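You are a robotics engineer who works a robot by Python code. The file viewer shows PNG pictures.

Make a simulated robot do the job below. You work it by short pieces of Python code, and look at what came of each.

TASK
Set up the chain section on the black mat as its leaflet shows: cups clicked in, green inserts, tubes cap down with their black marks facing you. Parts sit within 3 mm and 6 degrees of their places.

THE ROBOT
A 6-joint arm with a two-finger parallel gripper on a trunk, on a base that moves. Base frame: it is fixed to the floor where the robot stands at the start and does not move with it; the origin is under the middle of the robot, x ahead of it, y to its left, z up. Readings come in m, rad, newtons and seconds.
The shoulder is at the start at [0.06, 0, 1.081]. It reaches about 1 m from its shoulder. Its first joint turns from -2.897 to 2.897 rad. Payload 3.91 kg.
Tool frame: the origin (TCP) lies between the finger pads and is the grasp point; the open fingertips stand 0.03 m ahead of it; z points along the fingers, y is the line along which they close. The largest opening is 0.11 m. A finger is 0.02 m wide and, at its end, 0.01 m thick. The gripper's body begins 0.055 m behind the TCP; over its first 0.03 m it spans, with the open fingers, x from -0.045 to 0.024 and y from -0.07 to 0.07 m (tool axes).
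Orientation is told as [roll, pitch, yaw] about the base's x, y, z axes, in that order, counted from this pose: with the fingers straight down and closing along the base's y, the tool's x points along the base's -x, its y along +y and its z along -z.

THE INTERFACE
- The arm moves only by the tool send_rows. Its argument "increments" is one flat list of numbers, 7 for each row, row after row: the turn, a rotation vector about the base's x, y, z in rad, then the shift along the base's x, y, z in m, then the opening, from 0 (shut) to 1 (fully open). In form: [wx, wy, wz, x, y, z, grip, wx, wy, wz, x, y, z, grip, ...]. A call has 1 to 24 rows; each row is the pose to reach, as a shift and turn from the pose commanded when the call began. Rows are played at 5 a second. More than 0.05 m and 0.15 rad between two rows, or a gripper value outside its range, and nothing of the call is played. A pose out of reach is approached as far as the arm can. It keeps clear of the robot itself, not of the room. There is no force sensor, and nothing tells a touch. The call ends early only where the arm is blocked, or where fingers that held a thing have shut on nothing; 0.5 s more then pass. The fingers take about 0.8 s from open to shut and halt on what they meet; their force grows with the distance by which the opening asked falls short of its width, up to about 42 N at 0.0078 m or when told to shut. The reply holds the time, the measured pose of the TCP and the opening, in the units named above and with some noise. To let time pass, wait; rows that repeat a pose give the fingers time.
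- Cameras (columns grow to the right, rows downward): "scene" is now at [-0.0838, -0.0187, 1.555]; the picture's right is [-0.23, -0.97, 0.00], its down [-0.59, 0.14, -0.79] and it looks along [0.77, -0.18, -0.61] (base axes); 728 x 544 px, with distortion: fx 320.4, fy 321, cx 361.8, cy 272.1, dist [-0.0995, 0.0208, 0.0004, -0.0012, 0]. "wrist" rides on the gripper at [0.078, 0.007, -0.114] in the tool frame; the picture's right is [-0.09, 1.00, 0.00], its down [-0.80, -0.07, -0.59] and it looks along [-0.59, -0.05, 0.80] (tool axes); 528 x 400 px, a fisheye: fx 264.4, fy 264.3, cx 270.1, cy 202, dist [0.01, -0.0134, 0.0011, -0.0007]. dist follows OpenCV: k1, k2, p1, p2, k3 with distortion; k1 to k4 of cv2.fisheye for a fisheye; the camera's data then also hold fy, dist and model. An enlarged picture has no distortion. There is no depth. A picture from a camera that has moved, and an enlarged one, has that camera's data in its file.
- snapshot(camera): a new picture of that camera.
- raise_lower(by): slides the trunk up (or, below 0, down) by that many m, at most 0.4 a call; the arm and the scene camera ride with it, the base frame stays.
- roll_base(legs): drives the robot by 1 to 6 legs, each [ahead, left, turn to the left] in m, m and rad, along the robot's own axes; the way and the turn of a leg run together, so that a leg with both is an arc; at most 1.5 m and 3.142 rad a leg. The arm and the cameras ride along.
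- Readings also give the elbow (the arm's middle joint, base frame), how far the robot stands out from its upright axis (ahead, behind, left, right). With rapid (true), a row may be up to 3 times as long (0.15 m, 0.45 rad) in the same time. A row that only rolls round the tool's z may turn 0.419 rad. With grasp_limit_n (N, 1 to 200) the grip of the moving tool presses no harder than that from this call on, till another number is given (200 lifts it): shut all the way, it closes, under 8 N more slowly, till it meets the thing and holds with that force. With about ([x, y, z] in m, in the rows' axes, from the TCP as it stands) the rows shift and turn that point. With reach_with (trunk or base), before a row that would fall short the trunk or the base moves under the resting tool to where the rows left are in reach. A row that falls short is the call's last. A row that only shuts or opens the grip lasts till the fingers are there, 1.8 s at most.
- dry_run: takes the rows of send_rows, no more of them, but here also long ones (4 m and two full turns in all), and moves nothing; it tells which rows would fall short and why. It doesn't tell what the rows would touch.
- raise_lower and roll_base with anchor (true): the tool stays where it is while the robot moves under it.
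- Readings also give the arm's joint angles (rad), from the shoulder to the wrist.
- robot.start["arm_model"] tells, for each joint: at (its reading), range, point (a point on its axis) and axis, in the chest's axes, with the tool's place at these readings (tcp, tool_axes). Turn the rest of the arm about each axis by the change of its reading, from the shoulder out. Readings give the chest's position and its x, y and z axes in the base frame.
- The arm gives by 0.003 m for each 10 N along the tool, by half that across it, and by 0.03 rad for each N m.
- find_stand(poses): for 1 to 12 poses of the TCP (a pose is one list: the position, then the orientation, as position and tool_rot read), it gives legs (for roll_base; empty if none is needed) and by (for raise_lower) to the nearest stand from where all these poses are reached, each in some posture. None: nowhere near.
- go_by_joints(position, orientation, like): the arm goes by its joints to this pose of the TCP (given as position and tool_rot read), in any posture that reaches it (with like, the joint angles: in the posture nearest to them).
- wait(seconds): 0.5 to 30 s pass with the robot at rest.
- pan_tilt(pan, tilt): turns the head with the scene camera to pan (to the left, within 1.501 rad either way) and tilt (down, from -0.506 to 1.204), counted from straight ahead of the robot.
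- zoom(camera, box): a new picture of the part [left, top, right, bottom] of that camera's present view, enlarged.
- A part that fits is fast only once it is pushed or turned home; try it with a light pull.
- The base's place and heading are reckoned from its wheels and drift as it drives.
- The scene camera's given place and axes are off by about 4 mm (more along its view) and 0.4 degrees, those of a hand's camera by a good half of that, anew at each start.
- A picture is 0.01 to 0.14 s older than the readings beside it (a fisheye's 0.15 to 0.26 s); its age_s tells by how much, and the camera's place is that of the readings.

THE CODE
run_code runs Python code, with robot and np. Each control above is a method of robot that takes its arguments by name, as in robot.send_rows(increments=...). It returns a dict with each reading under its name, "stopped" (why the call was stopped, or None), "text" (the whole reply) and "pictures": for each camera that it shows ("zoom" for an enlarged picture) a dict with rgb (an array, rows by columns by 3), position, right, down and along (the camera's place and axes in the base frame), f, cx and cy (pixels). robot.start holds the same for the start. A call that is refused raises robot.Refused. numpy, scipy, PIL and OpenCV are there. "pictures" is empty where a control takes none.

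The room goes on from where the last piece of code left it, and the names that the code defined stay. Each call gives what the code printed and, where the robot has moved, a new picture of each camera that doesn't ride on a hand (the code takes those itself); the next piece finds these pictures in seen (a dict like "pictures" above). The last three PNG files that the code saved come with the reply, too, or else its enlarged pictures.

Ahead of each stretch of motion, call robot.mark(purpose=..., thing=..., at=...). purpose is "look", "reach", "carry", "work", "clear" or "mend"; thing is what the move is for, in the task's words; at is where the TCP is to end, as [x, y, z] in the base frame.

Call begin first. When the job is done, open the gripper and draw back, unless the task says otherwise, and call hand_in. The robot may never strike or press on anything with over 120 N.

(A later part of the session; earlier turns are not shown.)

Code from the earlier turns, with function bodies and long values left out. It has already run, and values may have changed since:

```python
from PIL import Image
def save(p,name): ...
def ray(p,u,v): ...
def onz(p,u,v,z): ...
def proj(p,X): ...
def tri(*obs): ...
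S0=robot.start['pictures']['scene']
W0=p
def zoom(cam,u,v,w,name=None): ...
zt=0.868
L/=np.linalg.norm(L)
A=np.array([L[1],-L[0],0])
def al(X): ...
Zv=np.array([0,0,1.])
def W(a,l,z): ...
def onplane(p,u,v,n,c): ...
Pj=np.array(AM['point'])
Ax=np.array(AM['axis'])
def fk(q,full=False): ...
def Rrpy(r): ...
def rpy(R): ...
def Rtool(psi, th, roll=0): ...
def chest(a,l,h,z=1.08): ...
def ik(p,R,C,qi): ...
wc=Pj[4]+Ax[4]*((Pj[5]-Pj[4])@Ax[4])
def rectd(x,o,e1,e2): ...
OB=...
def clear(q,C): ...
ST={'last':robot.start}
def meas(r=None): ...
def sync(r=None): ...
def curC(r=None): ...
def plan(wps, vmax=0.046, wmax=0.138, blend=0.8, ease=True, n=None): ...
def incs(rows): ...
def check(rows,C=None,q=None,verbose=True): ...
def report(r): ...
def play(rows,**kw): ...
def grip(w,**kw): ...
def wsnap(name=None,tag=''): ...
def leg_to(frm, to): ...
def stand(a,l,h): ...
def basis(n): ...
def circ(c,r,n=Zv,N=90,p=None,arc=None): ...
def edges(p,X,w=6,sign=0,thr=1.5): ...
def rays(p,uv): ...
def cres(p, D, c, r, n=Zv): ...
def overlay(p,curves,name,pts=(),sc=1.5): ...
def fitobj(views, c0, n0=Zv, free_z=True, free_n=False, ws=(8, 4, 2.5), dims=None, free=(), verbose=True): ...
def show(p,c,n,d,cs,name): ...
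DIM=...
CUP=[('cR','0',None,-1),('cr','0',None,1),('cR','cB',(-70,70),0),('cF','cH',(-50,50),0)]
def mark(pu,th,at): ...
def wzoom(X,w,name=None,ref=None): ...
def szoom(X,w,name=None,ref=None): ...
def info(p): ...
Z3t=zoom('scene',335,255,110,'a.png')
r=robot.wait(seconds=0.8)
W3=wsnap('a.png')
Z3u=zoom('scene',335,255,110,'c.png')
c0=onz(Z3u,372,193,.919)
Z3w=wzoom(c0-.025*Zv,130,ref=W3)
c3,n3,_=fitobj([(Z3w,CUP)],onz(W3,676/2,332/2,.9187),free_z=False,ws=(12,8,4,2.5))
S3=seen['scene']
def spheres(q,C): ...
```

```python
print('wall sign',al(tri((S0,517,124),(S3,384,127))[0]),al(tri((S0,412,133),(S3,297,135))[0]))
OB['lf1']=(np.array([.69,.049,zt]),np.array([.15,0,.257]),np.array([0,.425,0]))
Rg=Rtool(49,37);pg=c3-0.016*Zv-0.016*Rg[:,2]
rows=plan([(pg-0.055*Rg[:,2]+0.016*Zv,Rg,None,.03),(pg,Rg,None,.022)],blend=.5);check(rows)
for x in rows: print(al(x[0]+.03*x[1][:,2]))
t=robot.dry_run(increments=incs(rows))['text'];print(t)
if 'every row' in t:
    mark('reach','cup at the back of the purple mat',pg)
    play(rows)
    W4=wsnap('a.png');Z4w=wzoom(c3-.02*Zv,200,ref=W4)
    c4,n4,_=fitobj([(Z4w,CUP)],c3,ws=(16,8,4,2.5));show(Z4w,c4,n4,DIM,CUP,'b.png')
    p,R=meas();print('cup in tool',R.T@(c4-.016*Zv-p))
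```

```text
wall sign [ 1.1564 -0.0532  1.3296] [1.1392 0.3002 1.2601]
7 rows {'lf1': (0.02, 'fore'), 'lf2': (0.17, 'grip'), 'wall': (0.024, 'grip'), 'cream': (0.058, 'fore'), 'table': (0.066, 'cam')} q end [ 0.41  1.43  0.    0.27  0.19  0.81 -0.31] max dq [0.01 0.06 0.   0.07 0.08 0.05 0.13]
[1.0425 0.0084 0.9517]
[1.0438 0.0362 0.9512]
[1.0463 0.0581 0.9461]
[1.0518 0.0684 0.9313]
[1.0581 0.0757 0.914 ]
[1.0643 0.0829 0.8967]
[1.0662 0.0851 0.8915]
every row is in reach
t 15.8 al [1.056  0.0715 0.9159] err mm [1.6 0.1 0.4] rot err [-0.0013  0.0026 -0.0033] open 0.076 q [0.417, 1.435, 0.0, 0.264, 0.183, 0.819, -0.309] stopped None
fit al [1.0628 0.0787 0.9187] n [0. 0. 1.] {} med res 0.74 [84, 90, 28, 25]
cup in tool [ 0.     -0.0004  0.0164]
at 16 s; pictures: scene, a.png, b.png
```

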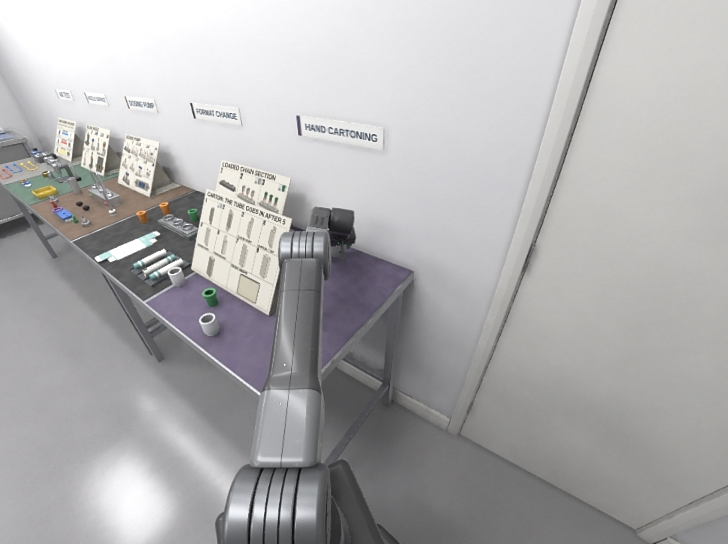

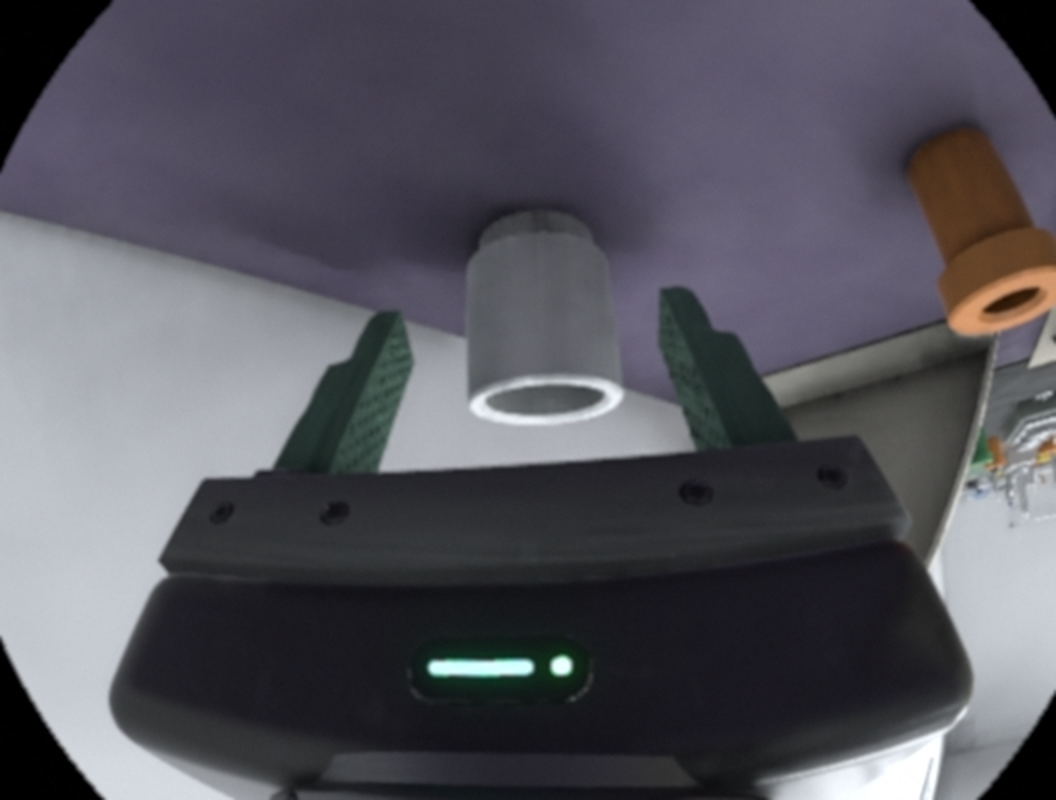

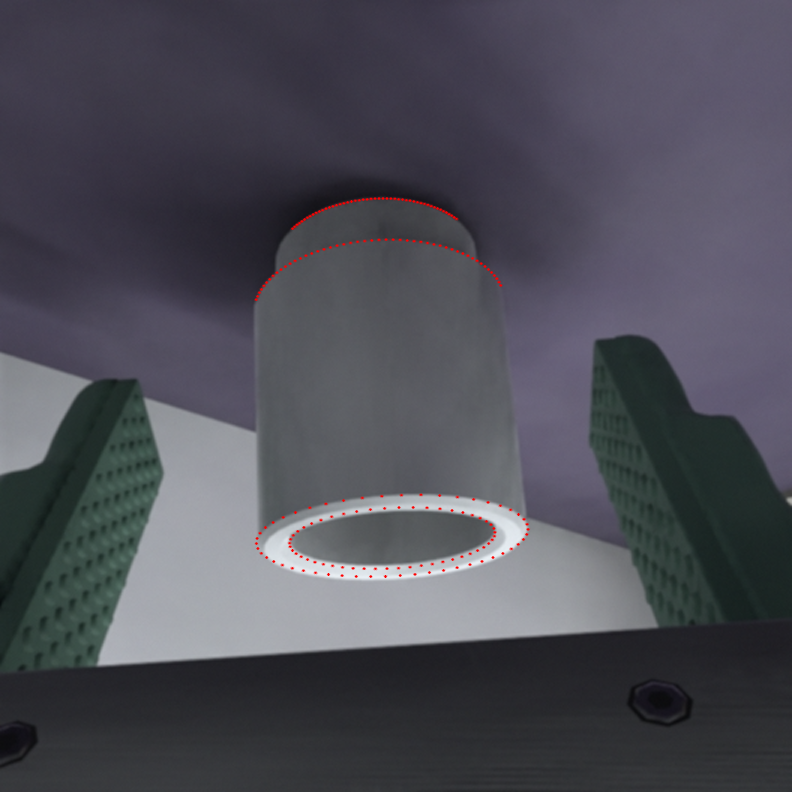

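```python
r=grip(0)
Z5w=wzoom(c4-.02*Zv,200)
DIM.update(cc=0.001);CUP=[('cR','0',None,-1),('cr','cc',(100,260),1),('cR','cB',(-70,70),0),('cF','cH',(-50,50),0)]
c5,n5,_=fitobj([(Z5w,CUP)],c4);show(Z5w,c5,n5,DIM,CUP,'b.png');p5,R5=meas();print(R5.T@(c5-p5))
if 0.038<r['opening']<0.047:
    rows=plan([(ST['p']+0.06*Zv-0.03*Rg[:,2],None),(W(.88,-.12,1.12),Rtool(40,37)),(W(.735,-.26,1.17),Rtool(28,37))]);check(rows)
    t=robot.dry_run(increments=incs(rows))['text'];print(t)
    if 'every row' in t:
        mark('carry','cup to the left ring of the chain section',W(.82,.87,.94));play(rows)
        W5=wsnap('a.png')
```

```text
t 17.1 al [1.0559 0.0715 0.9157] err mm [1.5 0.  0.2] rot err [-0.0011  0.0016 -0.0023] open 0.043 q [0.417, 1.433, 0.0, 0.267, 0.185, 0.817, -0.311] stopped None
fit al [1.065  0.0768 0.9195] n [0. 0. 1.] {} med res 0.26 [89, 40, 35, 25]
[-0.0103 -0.0034  0.003 ]
14 rows {'lf1': (0.019, 'fore'), 'lf2': (0.173, 'grip'), 'wall': (0.028, 'grip'), 'cream': (0.077, 'fore'), 'table': (0.087, 'cam')} q end [ 0.52  0.13  0.    1.83 -0.04  0.54  0.06] max dq [0.01 0.12 0.   0.18 0.04 0.06 0.06]
every row is in reach
t 21.1 al [ 0.7364 -0.2586  1.1695] err mm [ 1.4  1.4 -0.5] rot err [ 0.0025  0.0003 -0.0014] open 0.043 q [0.527, 0.138, 0.0, 1.817, -0.026, 0.541, 0.045] stopped None
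at 21 s; pictures: scene, b.png, a.png
```

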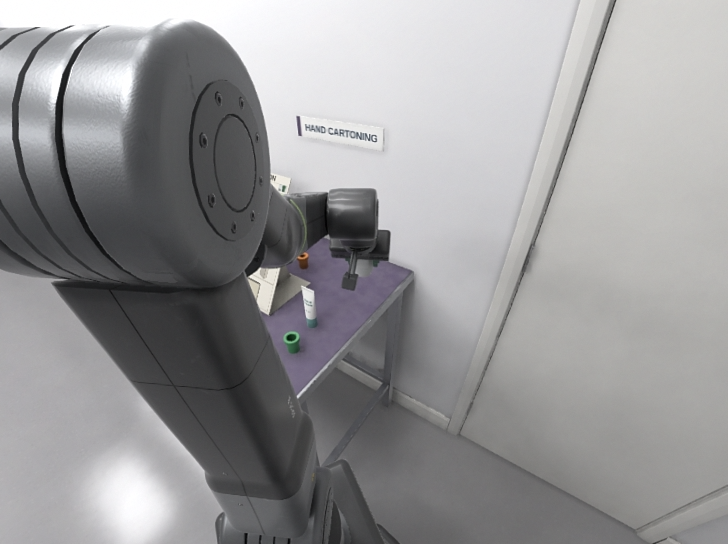

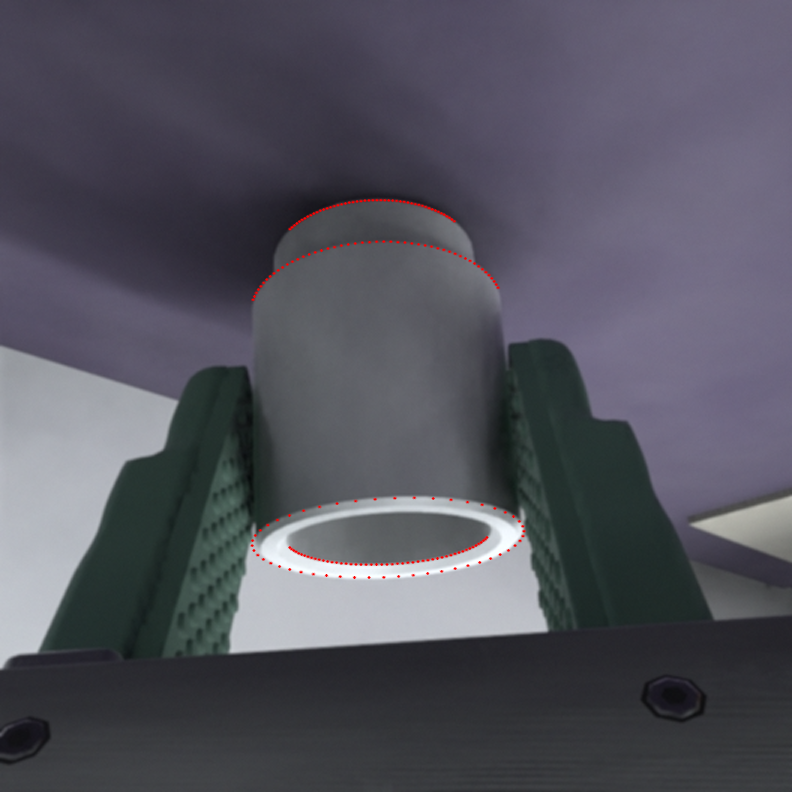

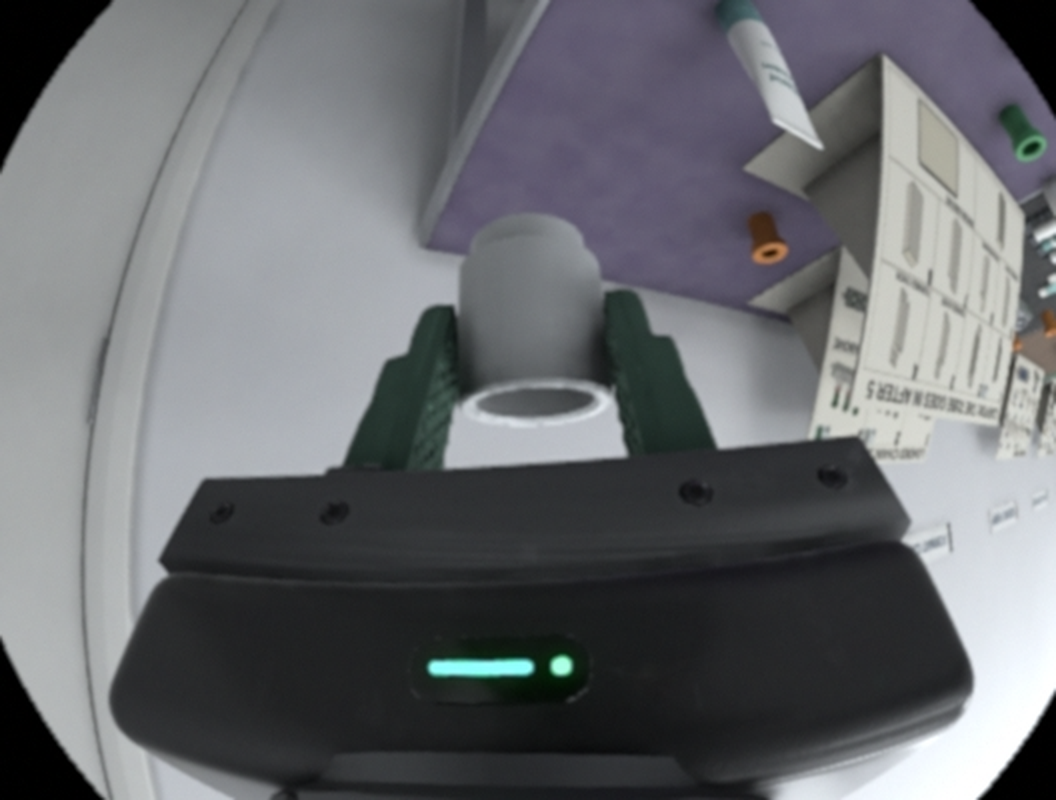

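```python
s1=stand(0.19,-0.28,60);s2=stand(0.195,0.48,60)
legs=[leg_to(ST['last']['robot x, y, heading'],s1),leg_to(s1,s2)];print(legs)
mark('carry','cup to the left ring of the chain section',W(.82,.87,.94))
r=robot.roll_base(legs=legs);ST['last']=r;sync();print(r['text']);print(al(ST['p']))
W6=wsnap('a.png')
```

```text
[[0.12046679817173711, 0.1759917007770141, 0.003697300070138354], [0.6606793068761733, 0.37566987298107785, 0.0]]
t: 26.5
position: [0.9426, 0.1154, 1.169]
tool_rot: [0.005, -0.644, -0.211]
opening: 0.043
joint angles: [0.527, 0.138, 0.0, 1.817, -0.024, 0.541, 0.044]
elbow: [0.5214, 0.2606, 1.5136]
trunk travel left (down, up): [-0.496, 0.044]
robot x, y, heading: [0.4572, 0.2471, 0.345]
stands out: [0.452, 0.28, 0.28, 0.325]
chest position: [0.4559, 0.2427, 1.0804]
chest axes: [[0.9412, 0.3378, -0.0001], [-0.3378, 0.9412, 0.0007], [0.0003, -0.0006, 1.0]]
head pan, tilt: [-0.449, 0.649]
[0.6621 0.6808 1.169 ]
at 26 s; pictures: scene, a.png
```

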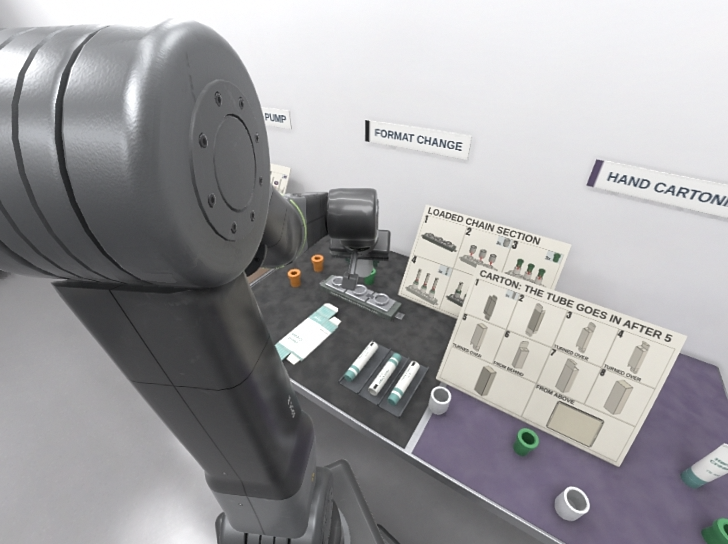

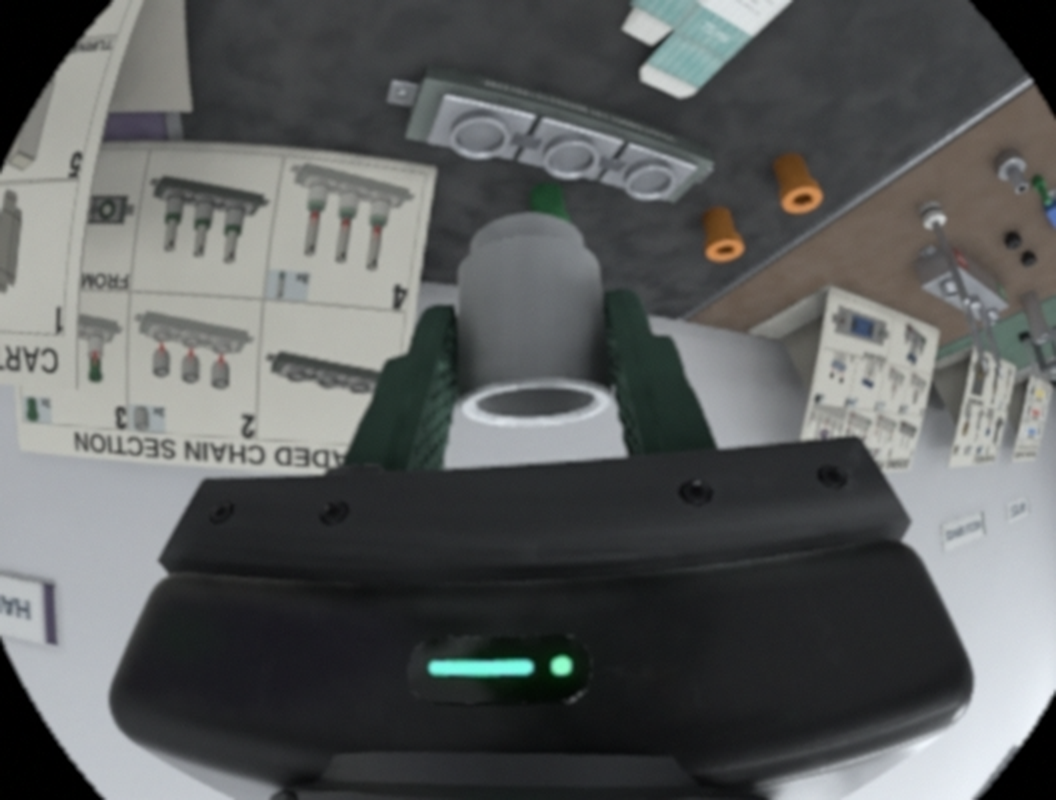

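```python
S6=seen['scene']
def wbox(u,v,w):
    l=min(max(u-w/2,0),528-w);t=min(max(v-w/2,0),400-w)
    return robot.zoom(camera='wrist',box=[int(l),int(t),int(l+w),int(t+w)])['pictures']['zoom']
def side(ps,name,flip=False):
    Image.fromarray(np.hstack([(p['rgb'][::-1,::-1] if flip else p['rgb']) for p in ps])).save(name)
side([wbox(175,112,90),wbox(92,112,100)],'a.png',True)
Z6w=wbox(280,72,160);Z6r=[wbox(240,67,70),wbox(286,78,70),wbox(324,89,70)];side([Z6w,Z6r[0]],'b.png',True)
Z6s=zoom('scene',362,296,100,'c.png')
Z6t=zoom('scene',385,376,110);Z6c2=zoom('scene',441,400,100);Z6i1=zoom('scene',527,440,100);Z6c1=zoom('scene',572,500,100);Z6i2=zoom('scene',700,500,120)
```

```text
at 26 s; pictures: a.png, b.png, c.png
```

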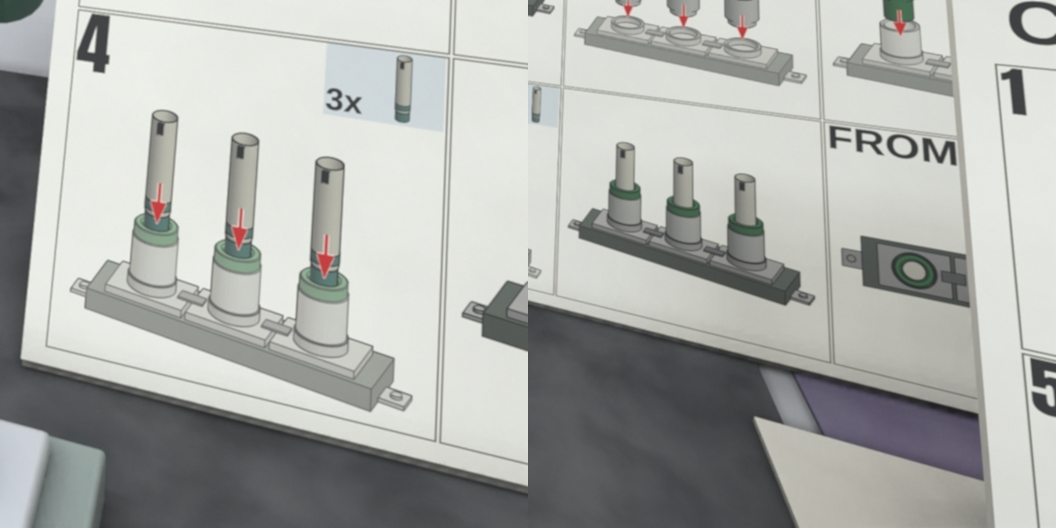

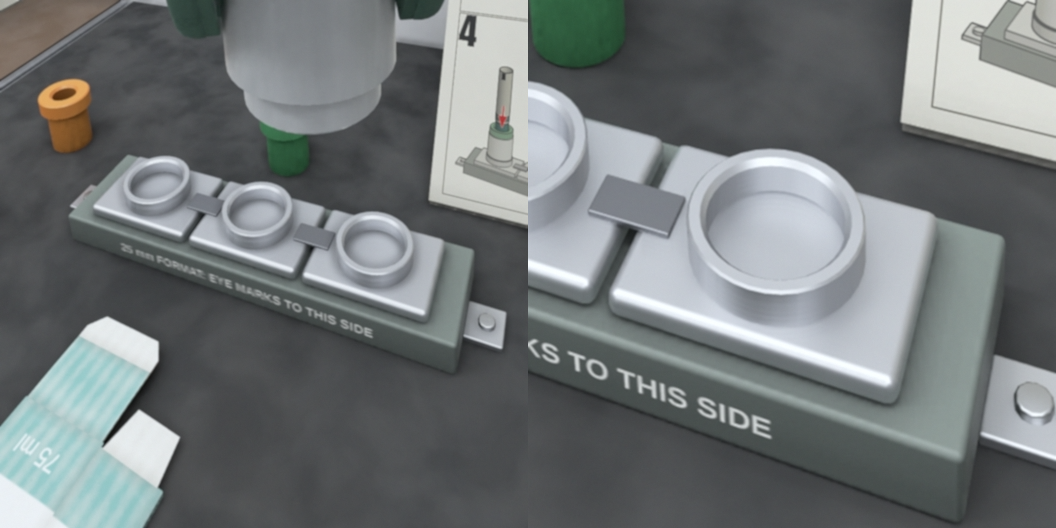

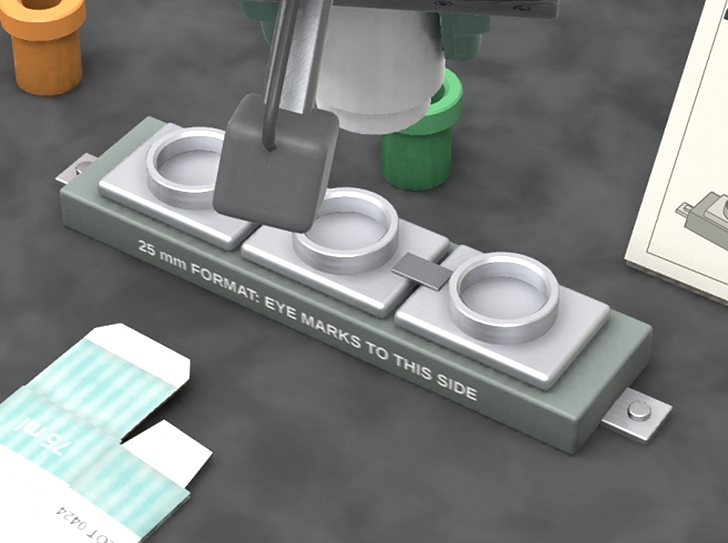

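```python
DIM.update(rR=.0228,rr=.019,rc=.001,rH=.012)
RING=[('rR','rc',(95,265),0),('rr','rc',(-70,70),0)]
cR,_=tri((Z6r[0],527-(776-528),527-220),(Z6s,504,285));print(al(cR),_)
print(al(tri((Z6w,527-486,527-320),(Z6s,639,409))[0]))
ini=[onz(Z6w,527-u,527-v,.906) for u,v in[(374,239),(257,208),(157,180)]]
RG=[]
for p,c in zip(Z6r,ini):
    c,n,d=fitobj([(p,RING)],c,free_z=False,free=('rR','rr'),ws=(8,4,2.5));RG.append((c,d))
for i,nm in enumerate('abc'): show(Z6r[i],RG[i][0],Zv,RG[i][1],RING,nm+'.png')
print([np.linalg.norm(RG[i][0]-RG[i+1][0]) for i in(0,1)])
```

```text
[0.8049 0.7088 0.9321] [0.0008970488700412109, 0.000897048870040924]
[0.8174 0.6499 0.8848]
fit al [0.8329 0.7172 0.906 ] n [0. 0. 1.] {'rR': np.float64(0.0228), 'rr': np.float64(0.0201)} med res 0.27 [42, 35]
fit al [0.8332 0.7969 0.906 ] n [0. 0. 1.] {'rR': np.float64(0.0229), 'rr': np.float64(0.0199)} med res 0.16 [36, 35]
fit al [0.8314 0.8717 0.906 ] n [0. 0. 1.] {'rR': np.float64(0.0217), 'rr': np.float64(0.019)} med res 0.65 [41, 35]
[np.float64(0.07961828163224861), np.float64(0.074899972853329)]
at 26 s; pictures: a.png, b.png, c.png
```

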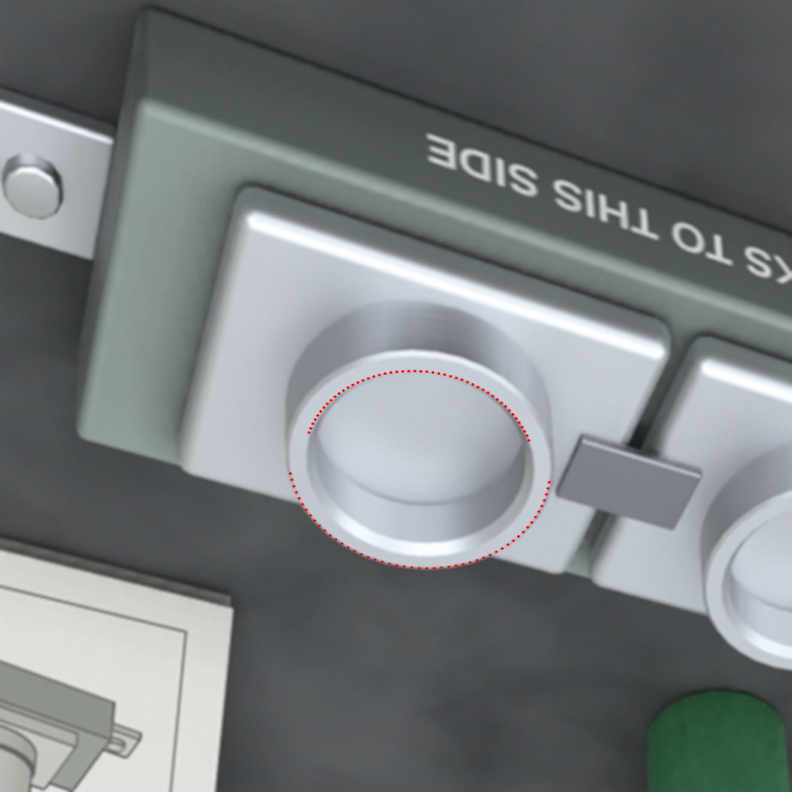

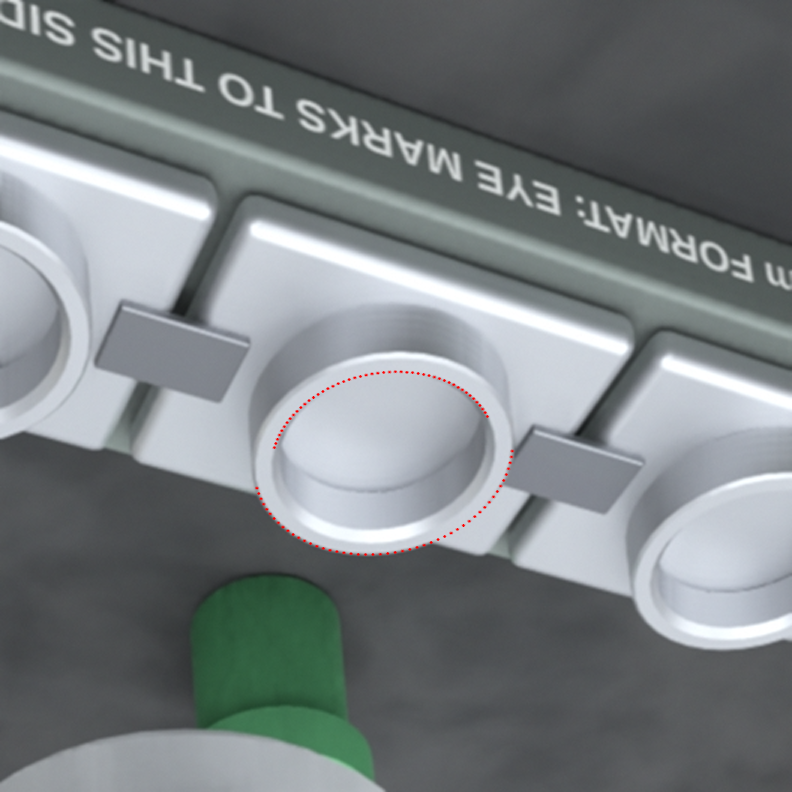

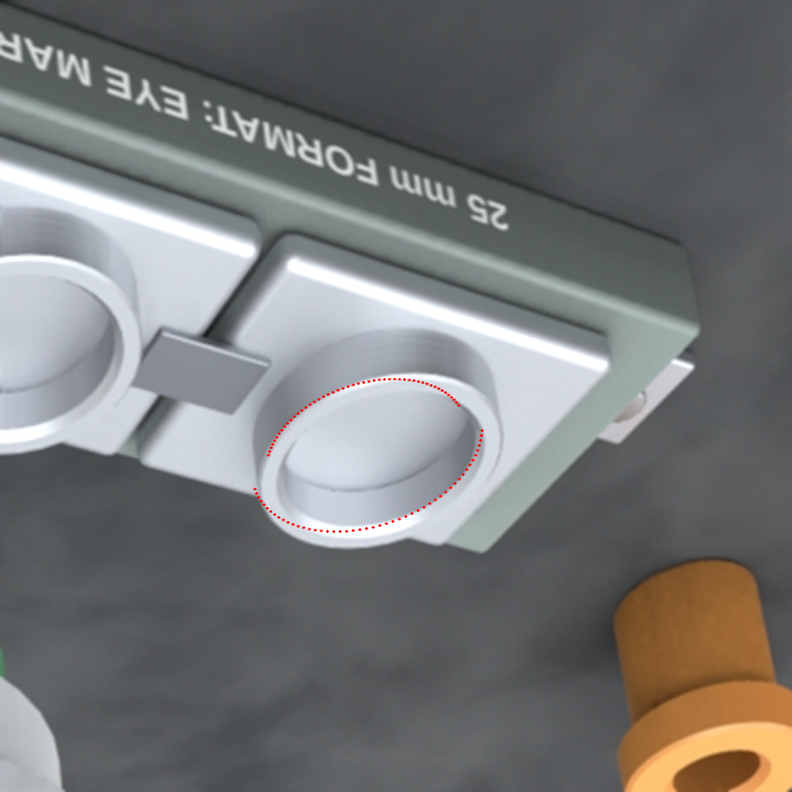

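```python
DIM.update(rR=.023,rr=.0195,rc=.0005)
RING=[('rR','rc',None,-1),('rr','0',(-60,60),0)]
ini=[RG[0][0],RG[1][0],2*RG[1][0]-RG[0][0]];RG=[]
for p,c in zip(Z6r,ini):
    c,n,d=fitobj([(p,RING)],c,free_z=False,free=('rR','rr'),ws=(6,4,2.5));RG.append((c,d))
print([np.linalg.norm(RG[i][0]-RG[i+1][0]) for i in(0,1)])
ring=[x[0] for x in RG]
# camera pose in tool frame (as given)
def camT(p): return np.array([p['right'],p['down'],p['along']]).T,np.array(p['position'])
p6,R6=meas();Rc,pc=camT(W6);print(R6.T@(pc-p6),R6.T@Rc)
p0_,R0_=meas(robot.start);Rc0,pc0=camT(W0);print(R0_.T@(pc0-p0_),R0_.T@Rc0)
hc=R5.T@(c5-p5);hn=R5.T@Zv
Zh=wzoom(p6+R6@hc-.02*Zv,200,ref=W6)
ch,nh,dh=fitobj([(Zh,CUP)],p6+R6@hc,R6@hn,free_n=True,ws=(12,8,4,2.5));print(R6.T@(ch-p6),R6.T@nh,hn);show(Zh,ch,nh,DIM,CUP,'a.png')
ps=[wsnap()['position'] for i in range(4)];print(np.array(ps))
```

```text
fit al [0.8318 0.717  0.906 ] n [0. 0. 1.] {'rR': np.float64(0.0233), 'rr': np.float64(0.0199)} med res 0.22 [90, 30]
fit al [0.8322 0.7963 0.906 ] n [0. 0. 1.] {'rR': np.float64(0.0232), 'rr': np.float64(0.0198)} med res 0.32 [84, 30]
fit al [0.8327 0.8758 0.906 ] n [0. 0. 1.] {'rR': np.float64(0.0233), 'rr': np.float64(0.0197)} med res 0.26 [78, 28]
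[np.float64(0.07924719936879551), np.float64(0.07951602818281393)]
[ 0.0776  0.0066 -0.1136] [[-0.0892 -0.8    -0.5934]
 [ 0.996  -0.0711 -0.0538]
 [ 0.0008 -0.5958  0.8032]]
[ 0.0776  0.0074 -0.1145] [[-0.0892 -0.8004 -0.5927]
 [ 0.996  -0.0721 -0.0523]
 [-0.001  -0.5951  0.8037]]
fit al [0.6731 0.6835 1.1713] n [-0.0063 -0.0051  1.    ] {} med res 0.24 [90, 40, 33, 25]
[-0.0103 -0.0026  0.0048] [-0.5941  0.0022 -0.8044] [-0.6004 -0.0008 -0.7997]
[[0.8165 0.1486 1.2133]
 [0.8165 0.1486 1.2133]
 [0.8165 0.1486 1.2133]
 [0.8165 0.1486 1.2133]]
at 26 s; pictures: a.png
```

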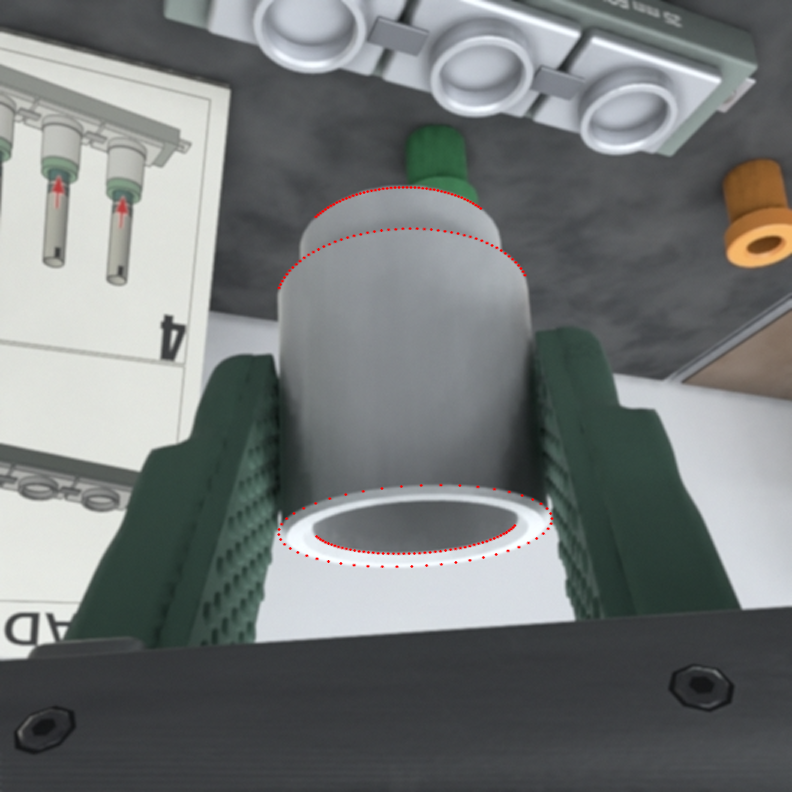

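```python
hc=R6.T@(ch-p6)
ring=[pc+(c-pc)*0.08/0.0794 for c in ring];print([al(c) for c in ring])
DIM.update(rR=.0235,rr=.020)
Rp=Rtool(0,37)
tgt=ring[2]+(DIM['cH']+.032)*Zv-Rp@hc
rows=plan([(tgt+.045*Zv-.01*A-.01*L,Rp),(tgt,Rp,None,.03)]);check(rows)
mark('carry','cup to the left ring of the chain section',tgt-.043*Zv);play(rows)
def look_cup(rg,tag=''):
    Wp=wsnap(tag=tag);p,R=meas()
    zc=wzoom(p+R@hc-.025*Zv,150,ref=Wp);zr=wzoom(rg,110,ref=Wp)
    c,n,_=fitobj([(zc,CUP)],p+R@hc,Zv,free_n=True,ws=(12,8,4,2.5))
    g,_,_=fitobj([(zr,RING)],rg,ws=(14,8,4,2.5))
    show(zc,c,n,DIM,CUP,'t1.png');show(zr,g,Zv,DIM,RING,'t2.png')
    join()
    print('ring - foot (a,l,z mm)',(al(g-(c-n*DIM['cH']))*1000).round(1))
    return Wp,zc,zr,c,n,g
import os
def join(name='a.png'):
    Image.fromarray(np.hstack([np.array(Image.open(f)) for f in('t1.png','t2.png')])[::-1,::-1]).save(name);os.remove('t1.png');os.remove('t2.png')
K7=look_cup(ring[2])
Z7r=[wzoom(ring[0],100,ref=K7[0]),wzoom(ring[1],110,ref=K7[0]),K7[2]]
for p,c in zip(Z7r,ring): fitobj([(p,RING)],c+K7[5]-ring[2],ws=(10,6,4,2.5))
Z7s=szoom(ring[2]+.03*Zv,70,'b.png');Z7s2=szoom(ring[1],100)
```

```text
[array([0.834 , 0.7177, 0.9037]), array([0.8344, 0.7976, 0.9037]), array([0.8349, 0.8777, 0.9037])]
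9 rows {'lf1': (0.23, 'grip'), 'lf2': (0.202, 'grip'), 'wall': (0.306, 'grip'), 'cream': (0.675, 'upper'), 'table': (0.136, 'cam')} q end [ 0.3   0.91  0.    1.37 -0.91  0.53  1.44] max dq [0.05 0.11 0.   0.11 0.21 0.06 0.3 ]
t 29.2 al [0.8251 0.8801 0.9843] err mm [ 1.3 -0.1 -1.3] rot err [ 0.0011 -0.0012 -0.0023] open 0.043 q [0.309, 0.911, 0.0, 1.374, -0.913, 0.52, 1.449] stopped None
fit al [0.8363 0.8768 0.9874] n [-0.0068  0.0012  1.    ] {} med res 0.27 [90, 40, 32, 25]
fit al [0.8311 0.8796 0.9056] n [0. 0. 1.] {} med res 0.32 [79, 30]
ring - foot (a,l,z mm) [ -5.6   2.9 -29.5]
fit al [0.829  0.7203 0.907 ] n [0. 0. 1.] {} med res 0.29 [84, 30]
fit al [0.8305 0.7995 0.9058] n [0. 0. 1.] {} med res 0.35 [81, 26]
fit al [0.8311 0.8796 0.9056] n [0. 0. 1.] {} med res 0.34 [80, 30]
at 29 s; pictures: scene, a.png, b.png
```

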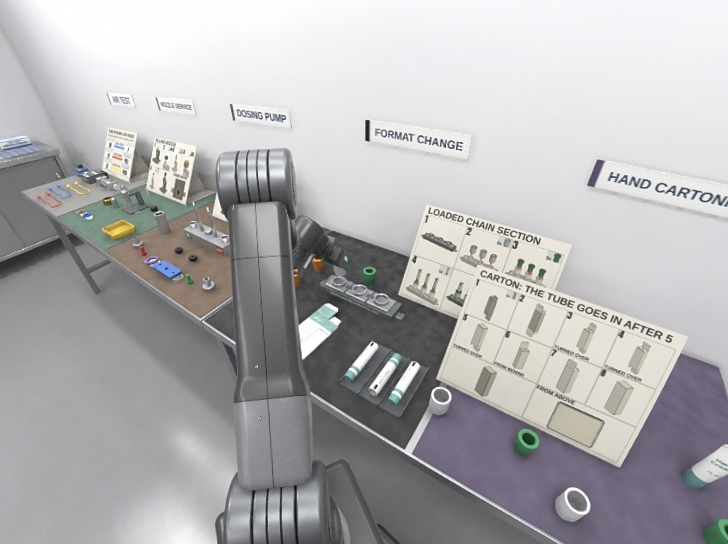

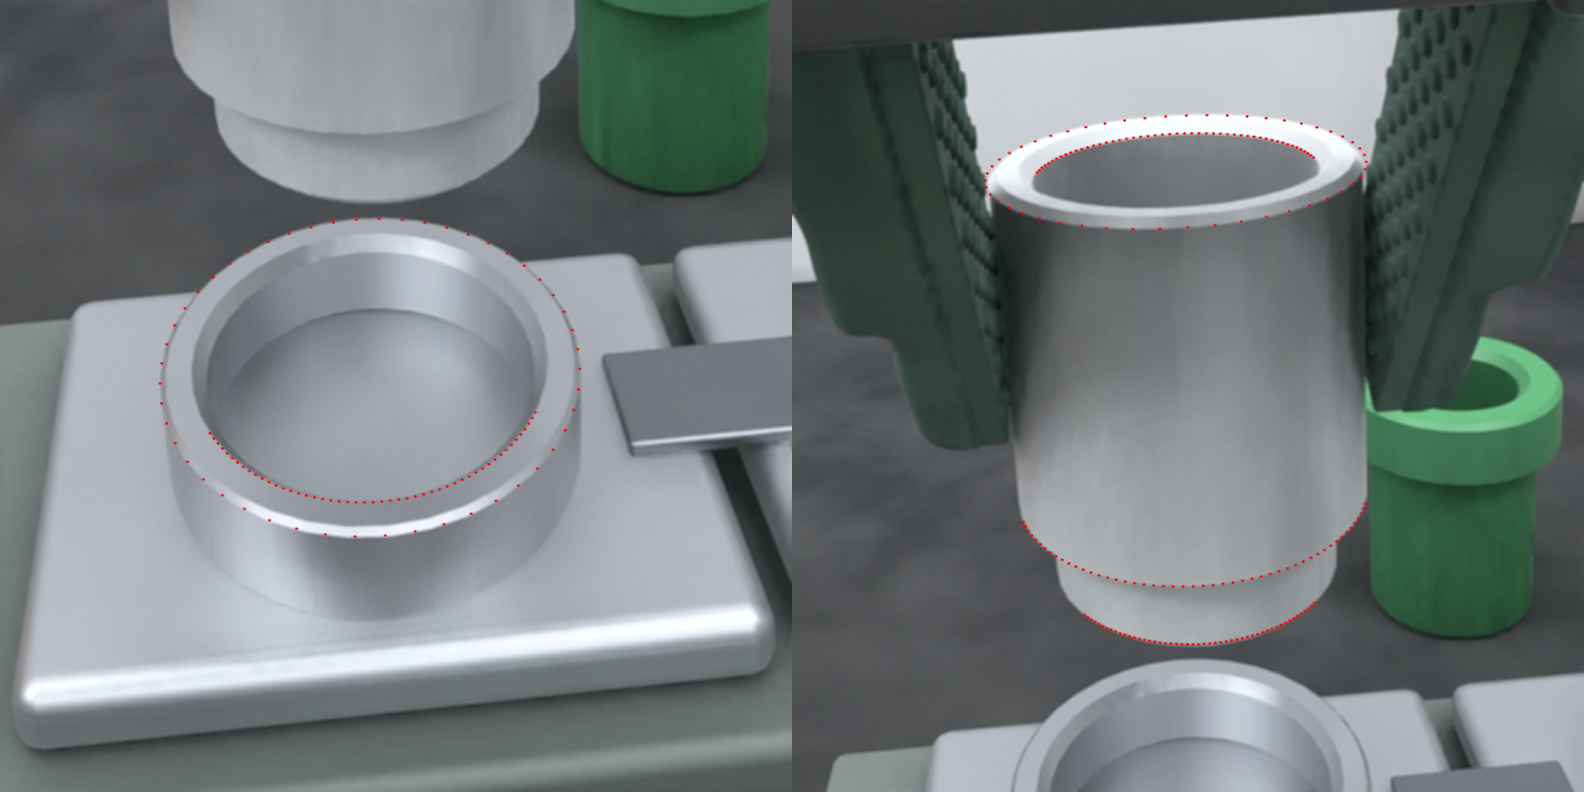

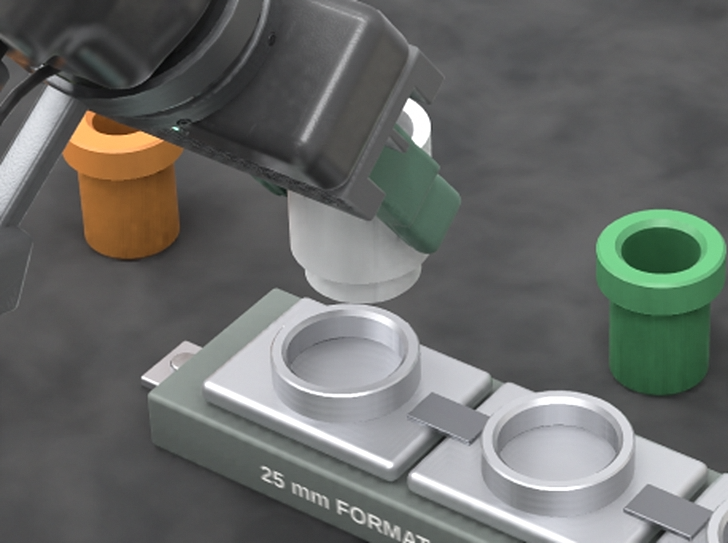

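```python
DIM.update(rc=.0008,cR2=.0212,cc2=.0008,rR2=.0227)
FOOT=[('cR','cB',(-70,60),0),('cF','cH',(-60,60),0)]
def cross_check(Zs,c,n,g,cs_held,cs_tgt,hkey,c_hint=None):
    gs,_,_=fitobj([(Zs,cs_tgt)],g if c_hint is None else c_hint,free_z=False,ws=(12,8,4,2.5))
    cs,_,_=fitobj([(Zs,cs_held)],c+gs-g,n,free_z=False,ws=(6,4,2.5))
    overlay(Zs,[circ(cs-n*DIM[zk],DIM[rk],n,p=Zs,arc=arc,N=40) for rk,zk,arc,sg in cs_held]+[circ(gs-Zv*DIM[zk],DIM[rk],Zv,p=Zs,arc=arc,N=40) for rk,zk,arc,sg in cs_tgt],'b.png')
    ds=gs-(cs-n*DIM[hkey]);dw=g-(c-n*DIM[hkey]);v=g-Zs['position'];v/=np.linalg.norm(v);lat=np.cross(Zv,v);lat/=np.linalg.norm(lat)
    print('scene',(al(ds)*1000).round(1),'wrist',(al(dw)*1000).round(1),'lateral diff',round((ds-dw)@lat*1000,2),'lat dir',al(lat),'scene offset',(al(gs-g)*1000).round(1))
    return ds,dw,gs
ds,dw,gs=cross_check(Z7s,K7[3],K7[4],K7[5],FOOT,RING,'cH',onz(Z7s,346,349,K7[5][2]))
SOFF=gs-K7[5]
```

```text
fit al [0.8293 0.8814 0.9056] n [0. 0. 1.] {} med res 0.38 [75, 28]
fit al [0.8351 0.877  0.9874] n [-0.0068  0.0012  1.    ] {} med res 0.16 [31, 30]
scene [ -6.1   4.5 -29.5] wrist [ -5.6   2.9 -29.5] lateral diff 1.58 lat dir [-0.6141  0.7892 -0.    ] scene offset [-1.7  1.7  0. ]
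at 29 s; pictures: b.png
```

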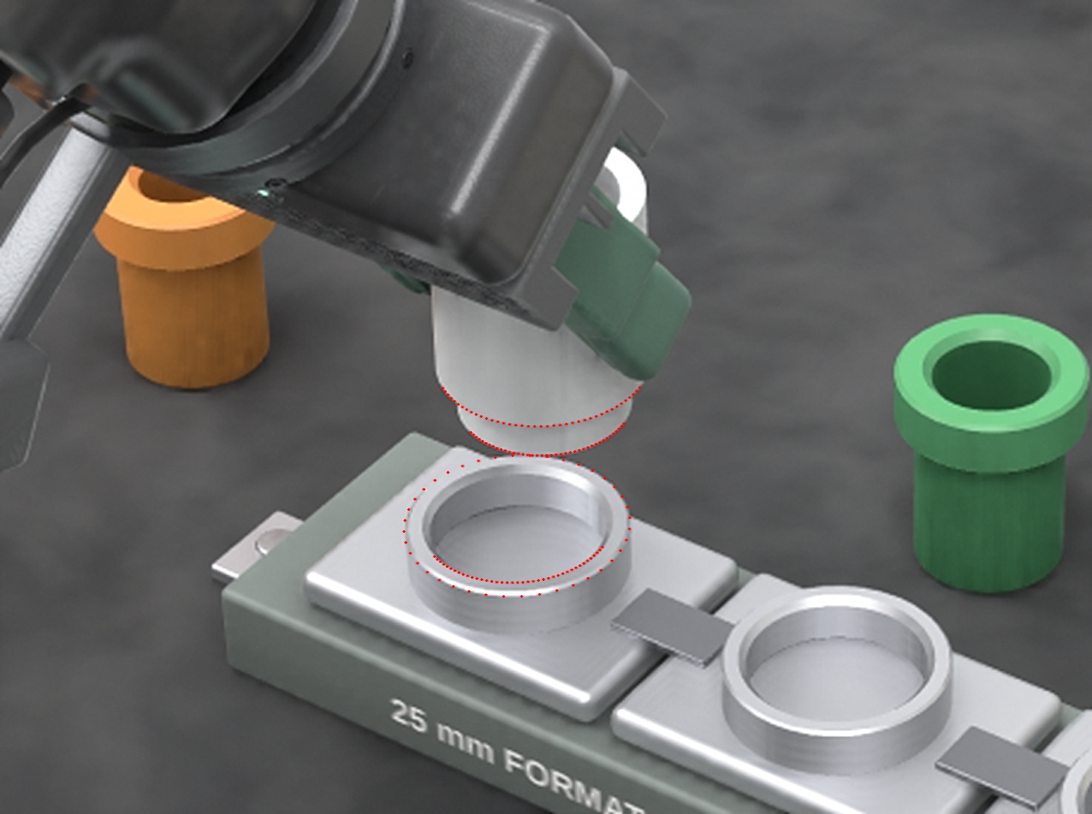

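```python
def shift(a,l,z,v=.02,R=None,**kw): return play(plan([(ST['p']+W(a,l,z)/1000,R,None,v)]),**kw)
shift(-6.3,3.2,-25.5)
RINGN=[('rR','rc',(-100,100),-1),('rr','0',(-60,60),0)]
def look_cup(rg,RC=RING,tag=''):
    Wp=wsnap(tag=tag);p,R=meas()
    zc=wzoom(p+R@hc-.025*Zv,150,ref=Wp);zr=wzoom(rg,120,ref=Wp)
    c,n,_=fitobj([(zc,CUP)],p+R@hc,Zv,free_n=True,ws=(12,8,4,2.5))
    g,_,_=fitobj([(zr,RC)],rg,ws=(10,8,4,2.5))
    show(zc,c,n,DIM,CUP,'t1.png');show(zr,g,Zv,DIM,RC,'t2.png')
    join()
    print('ring - foot (a,l,z mm)',(al(g-(c-n*DIM['cH']))*1000).round(1))
    return Wp,zc,zr,c,n,g
K8=look_cup(K7[5],RINGN)
Z8s=szoom(ring[2]+.02*Zv,70)
ds,dw,gs=cross_check(Z8s,K8[3],K8[4],K8[5],FOOT,RINGN,'cH',K8[5]+SOFF)
```

```text
t 30.1 al [0.8172 0.8834 0.9604] err mm [-0.3 -0.1  0.3] rot err [-0.0008 -0.001   0.0015] open 0.043 q [0.304, 0.941, 0.0, 1.407, -1.009, 0.487, 1.56] stopped None
fit al [0.828  0.8816 0.9623] n [-0.009   0.0016  1.    ] {} med res 0.24 [90, 40, 34, 25]
fit al [0.8279 0.8768 0.908 ] n [0. 0. 1.] {} med res 0.38 [13, 7]
ring - foot (a,l,z mm) [-0.6 -4.7 -2. ]
fit al [0.8272 0.8795 0.908 ] n [0. 0. 1.] {} med res 0.15 [41, 19]
fit al [0.828  0.8817 0.9623] n [-0.009   0.0016  1.    ] {} med res 0.23 [30, 30]
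scene [-1.4 -2.1 -2. ] wrist [-0.6 -4.7 -2. ] lateral diff 2.56 lat dir [-0.6139  0.7894 -0.    ] scene offset [-0.7  2.7  0. ]
at 30 s; pictures: scene, a.png, b.png
```

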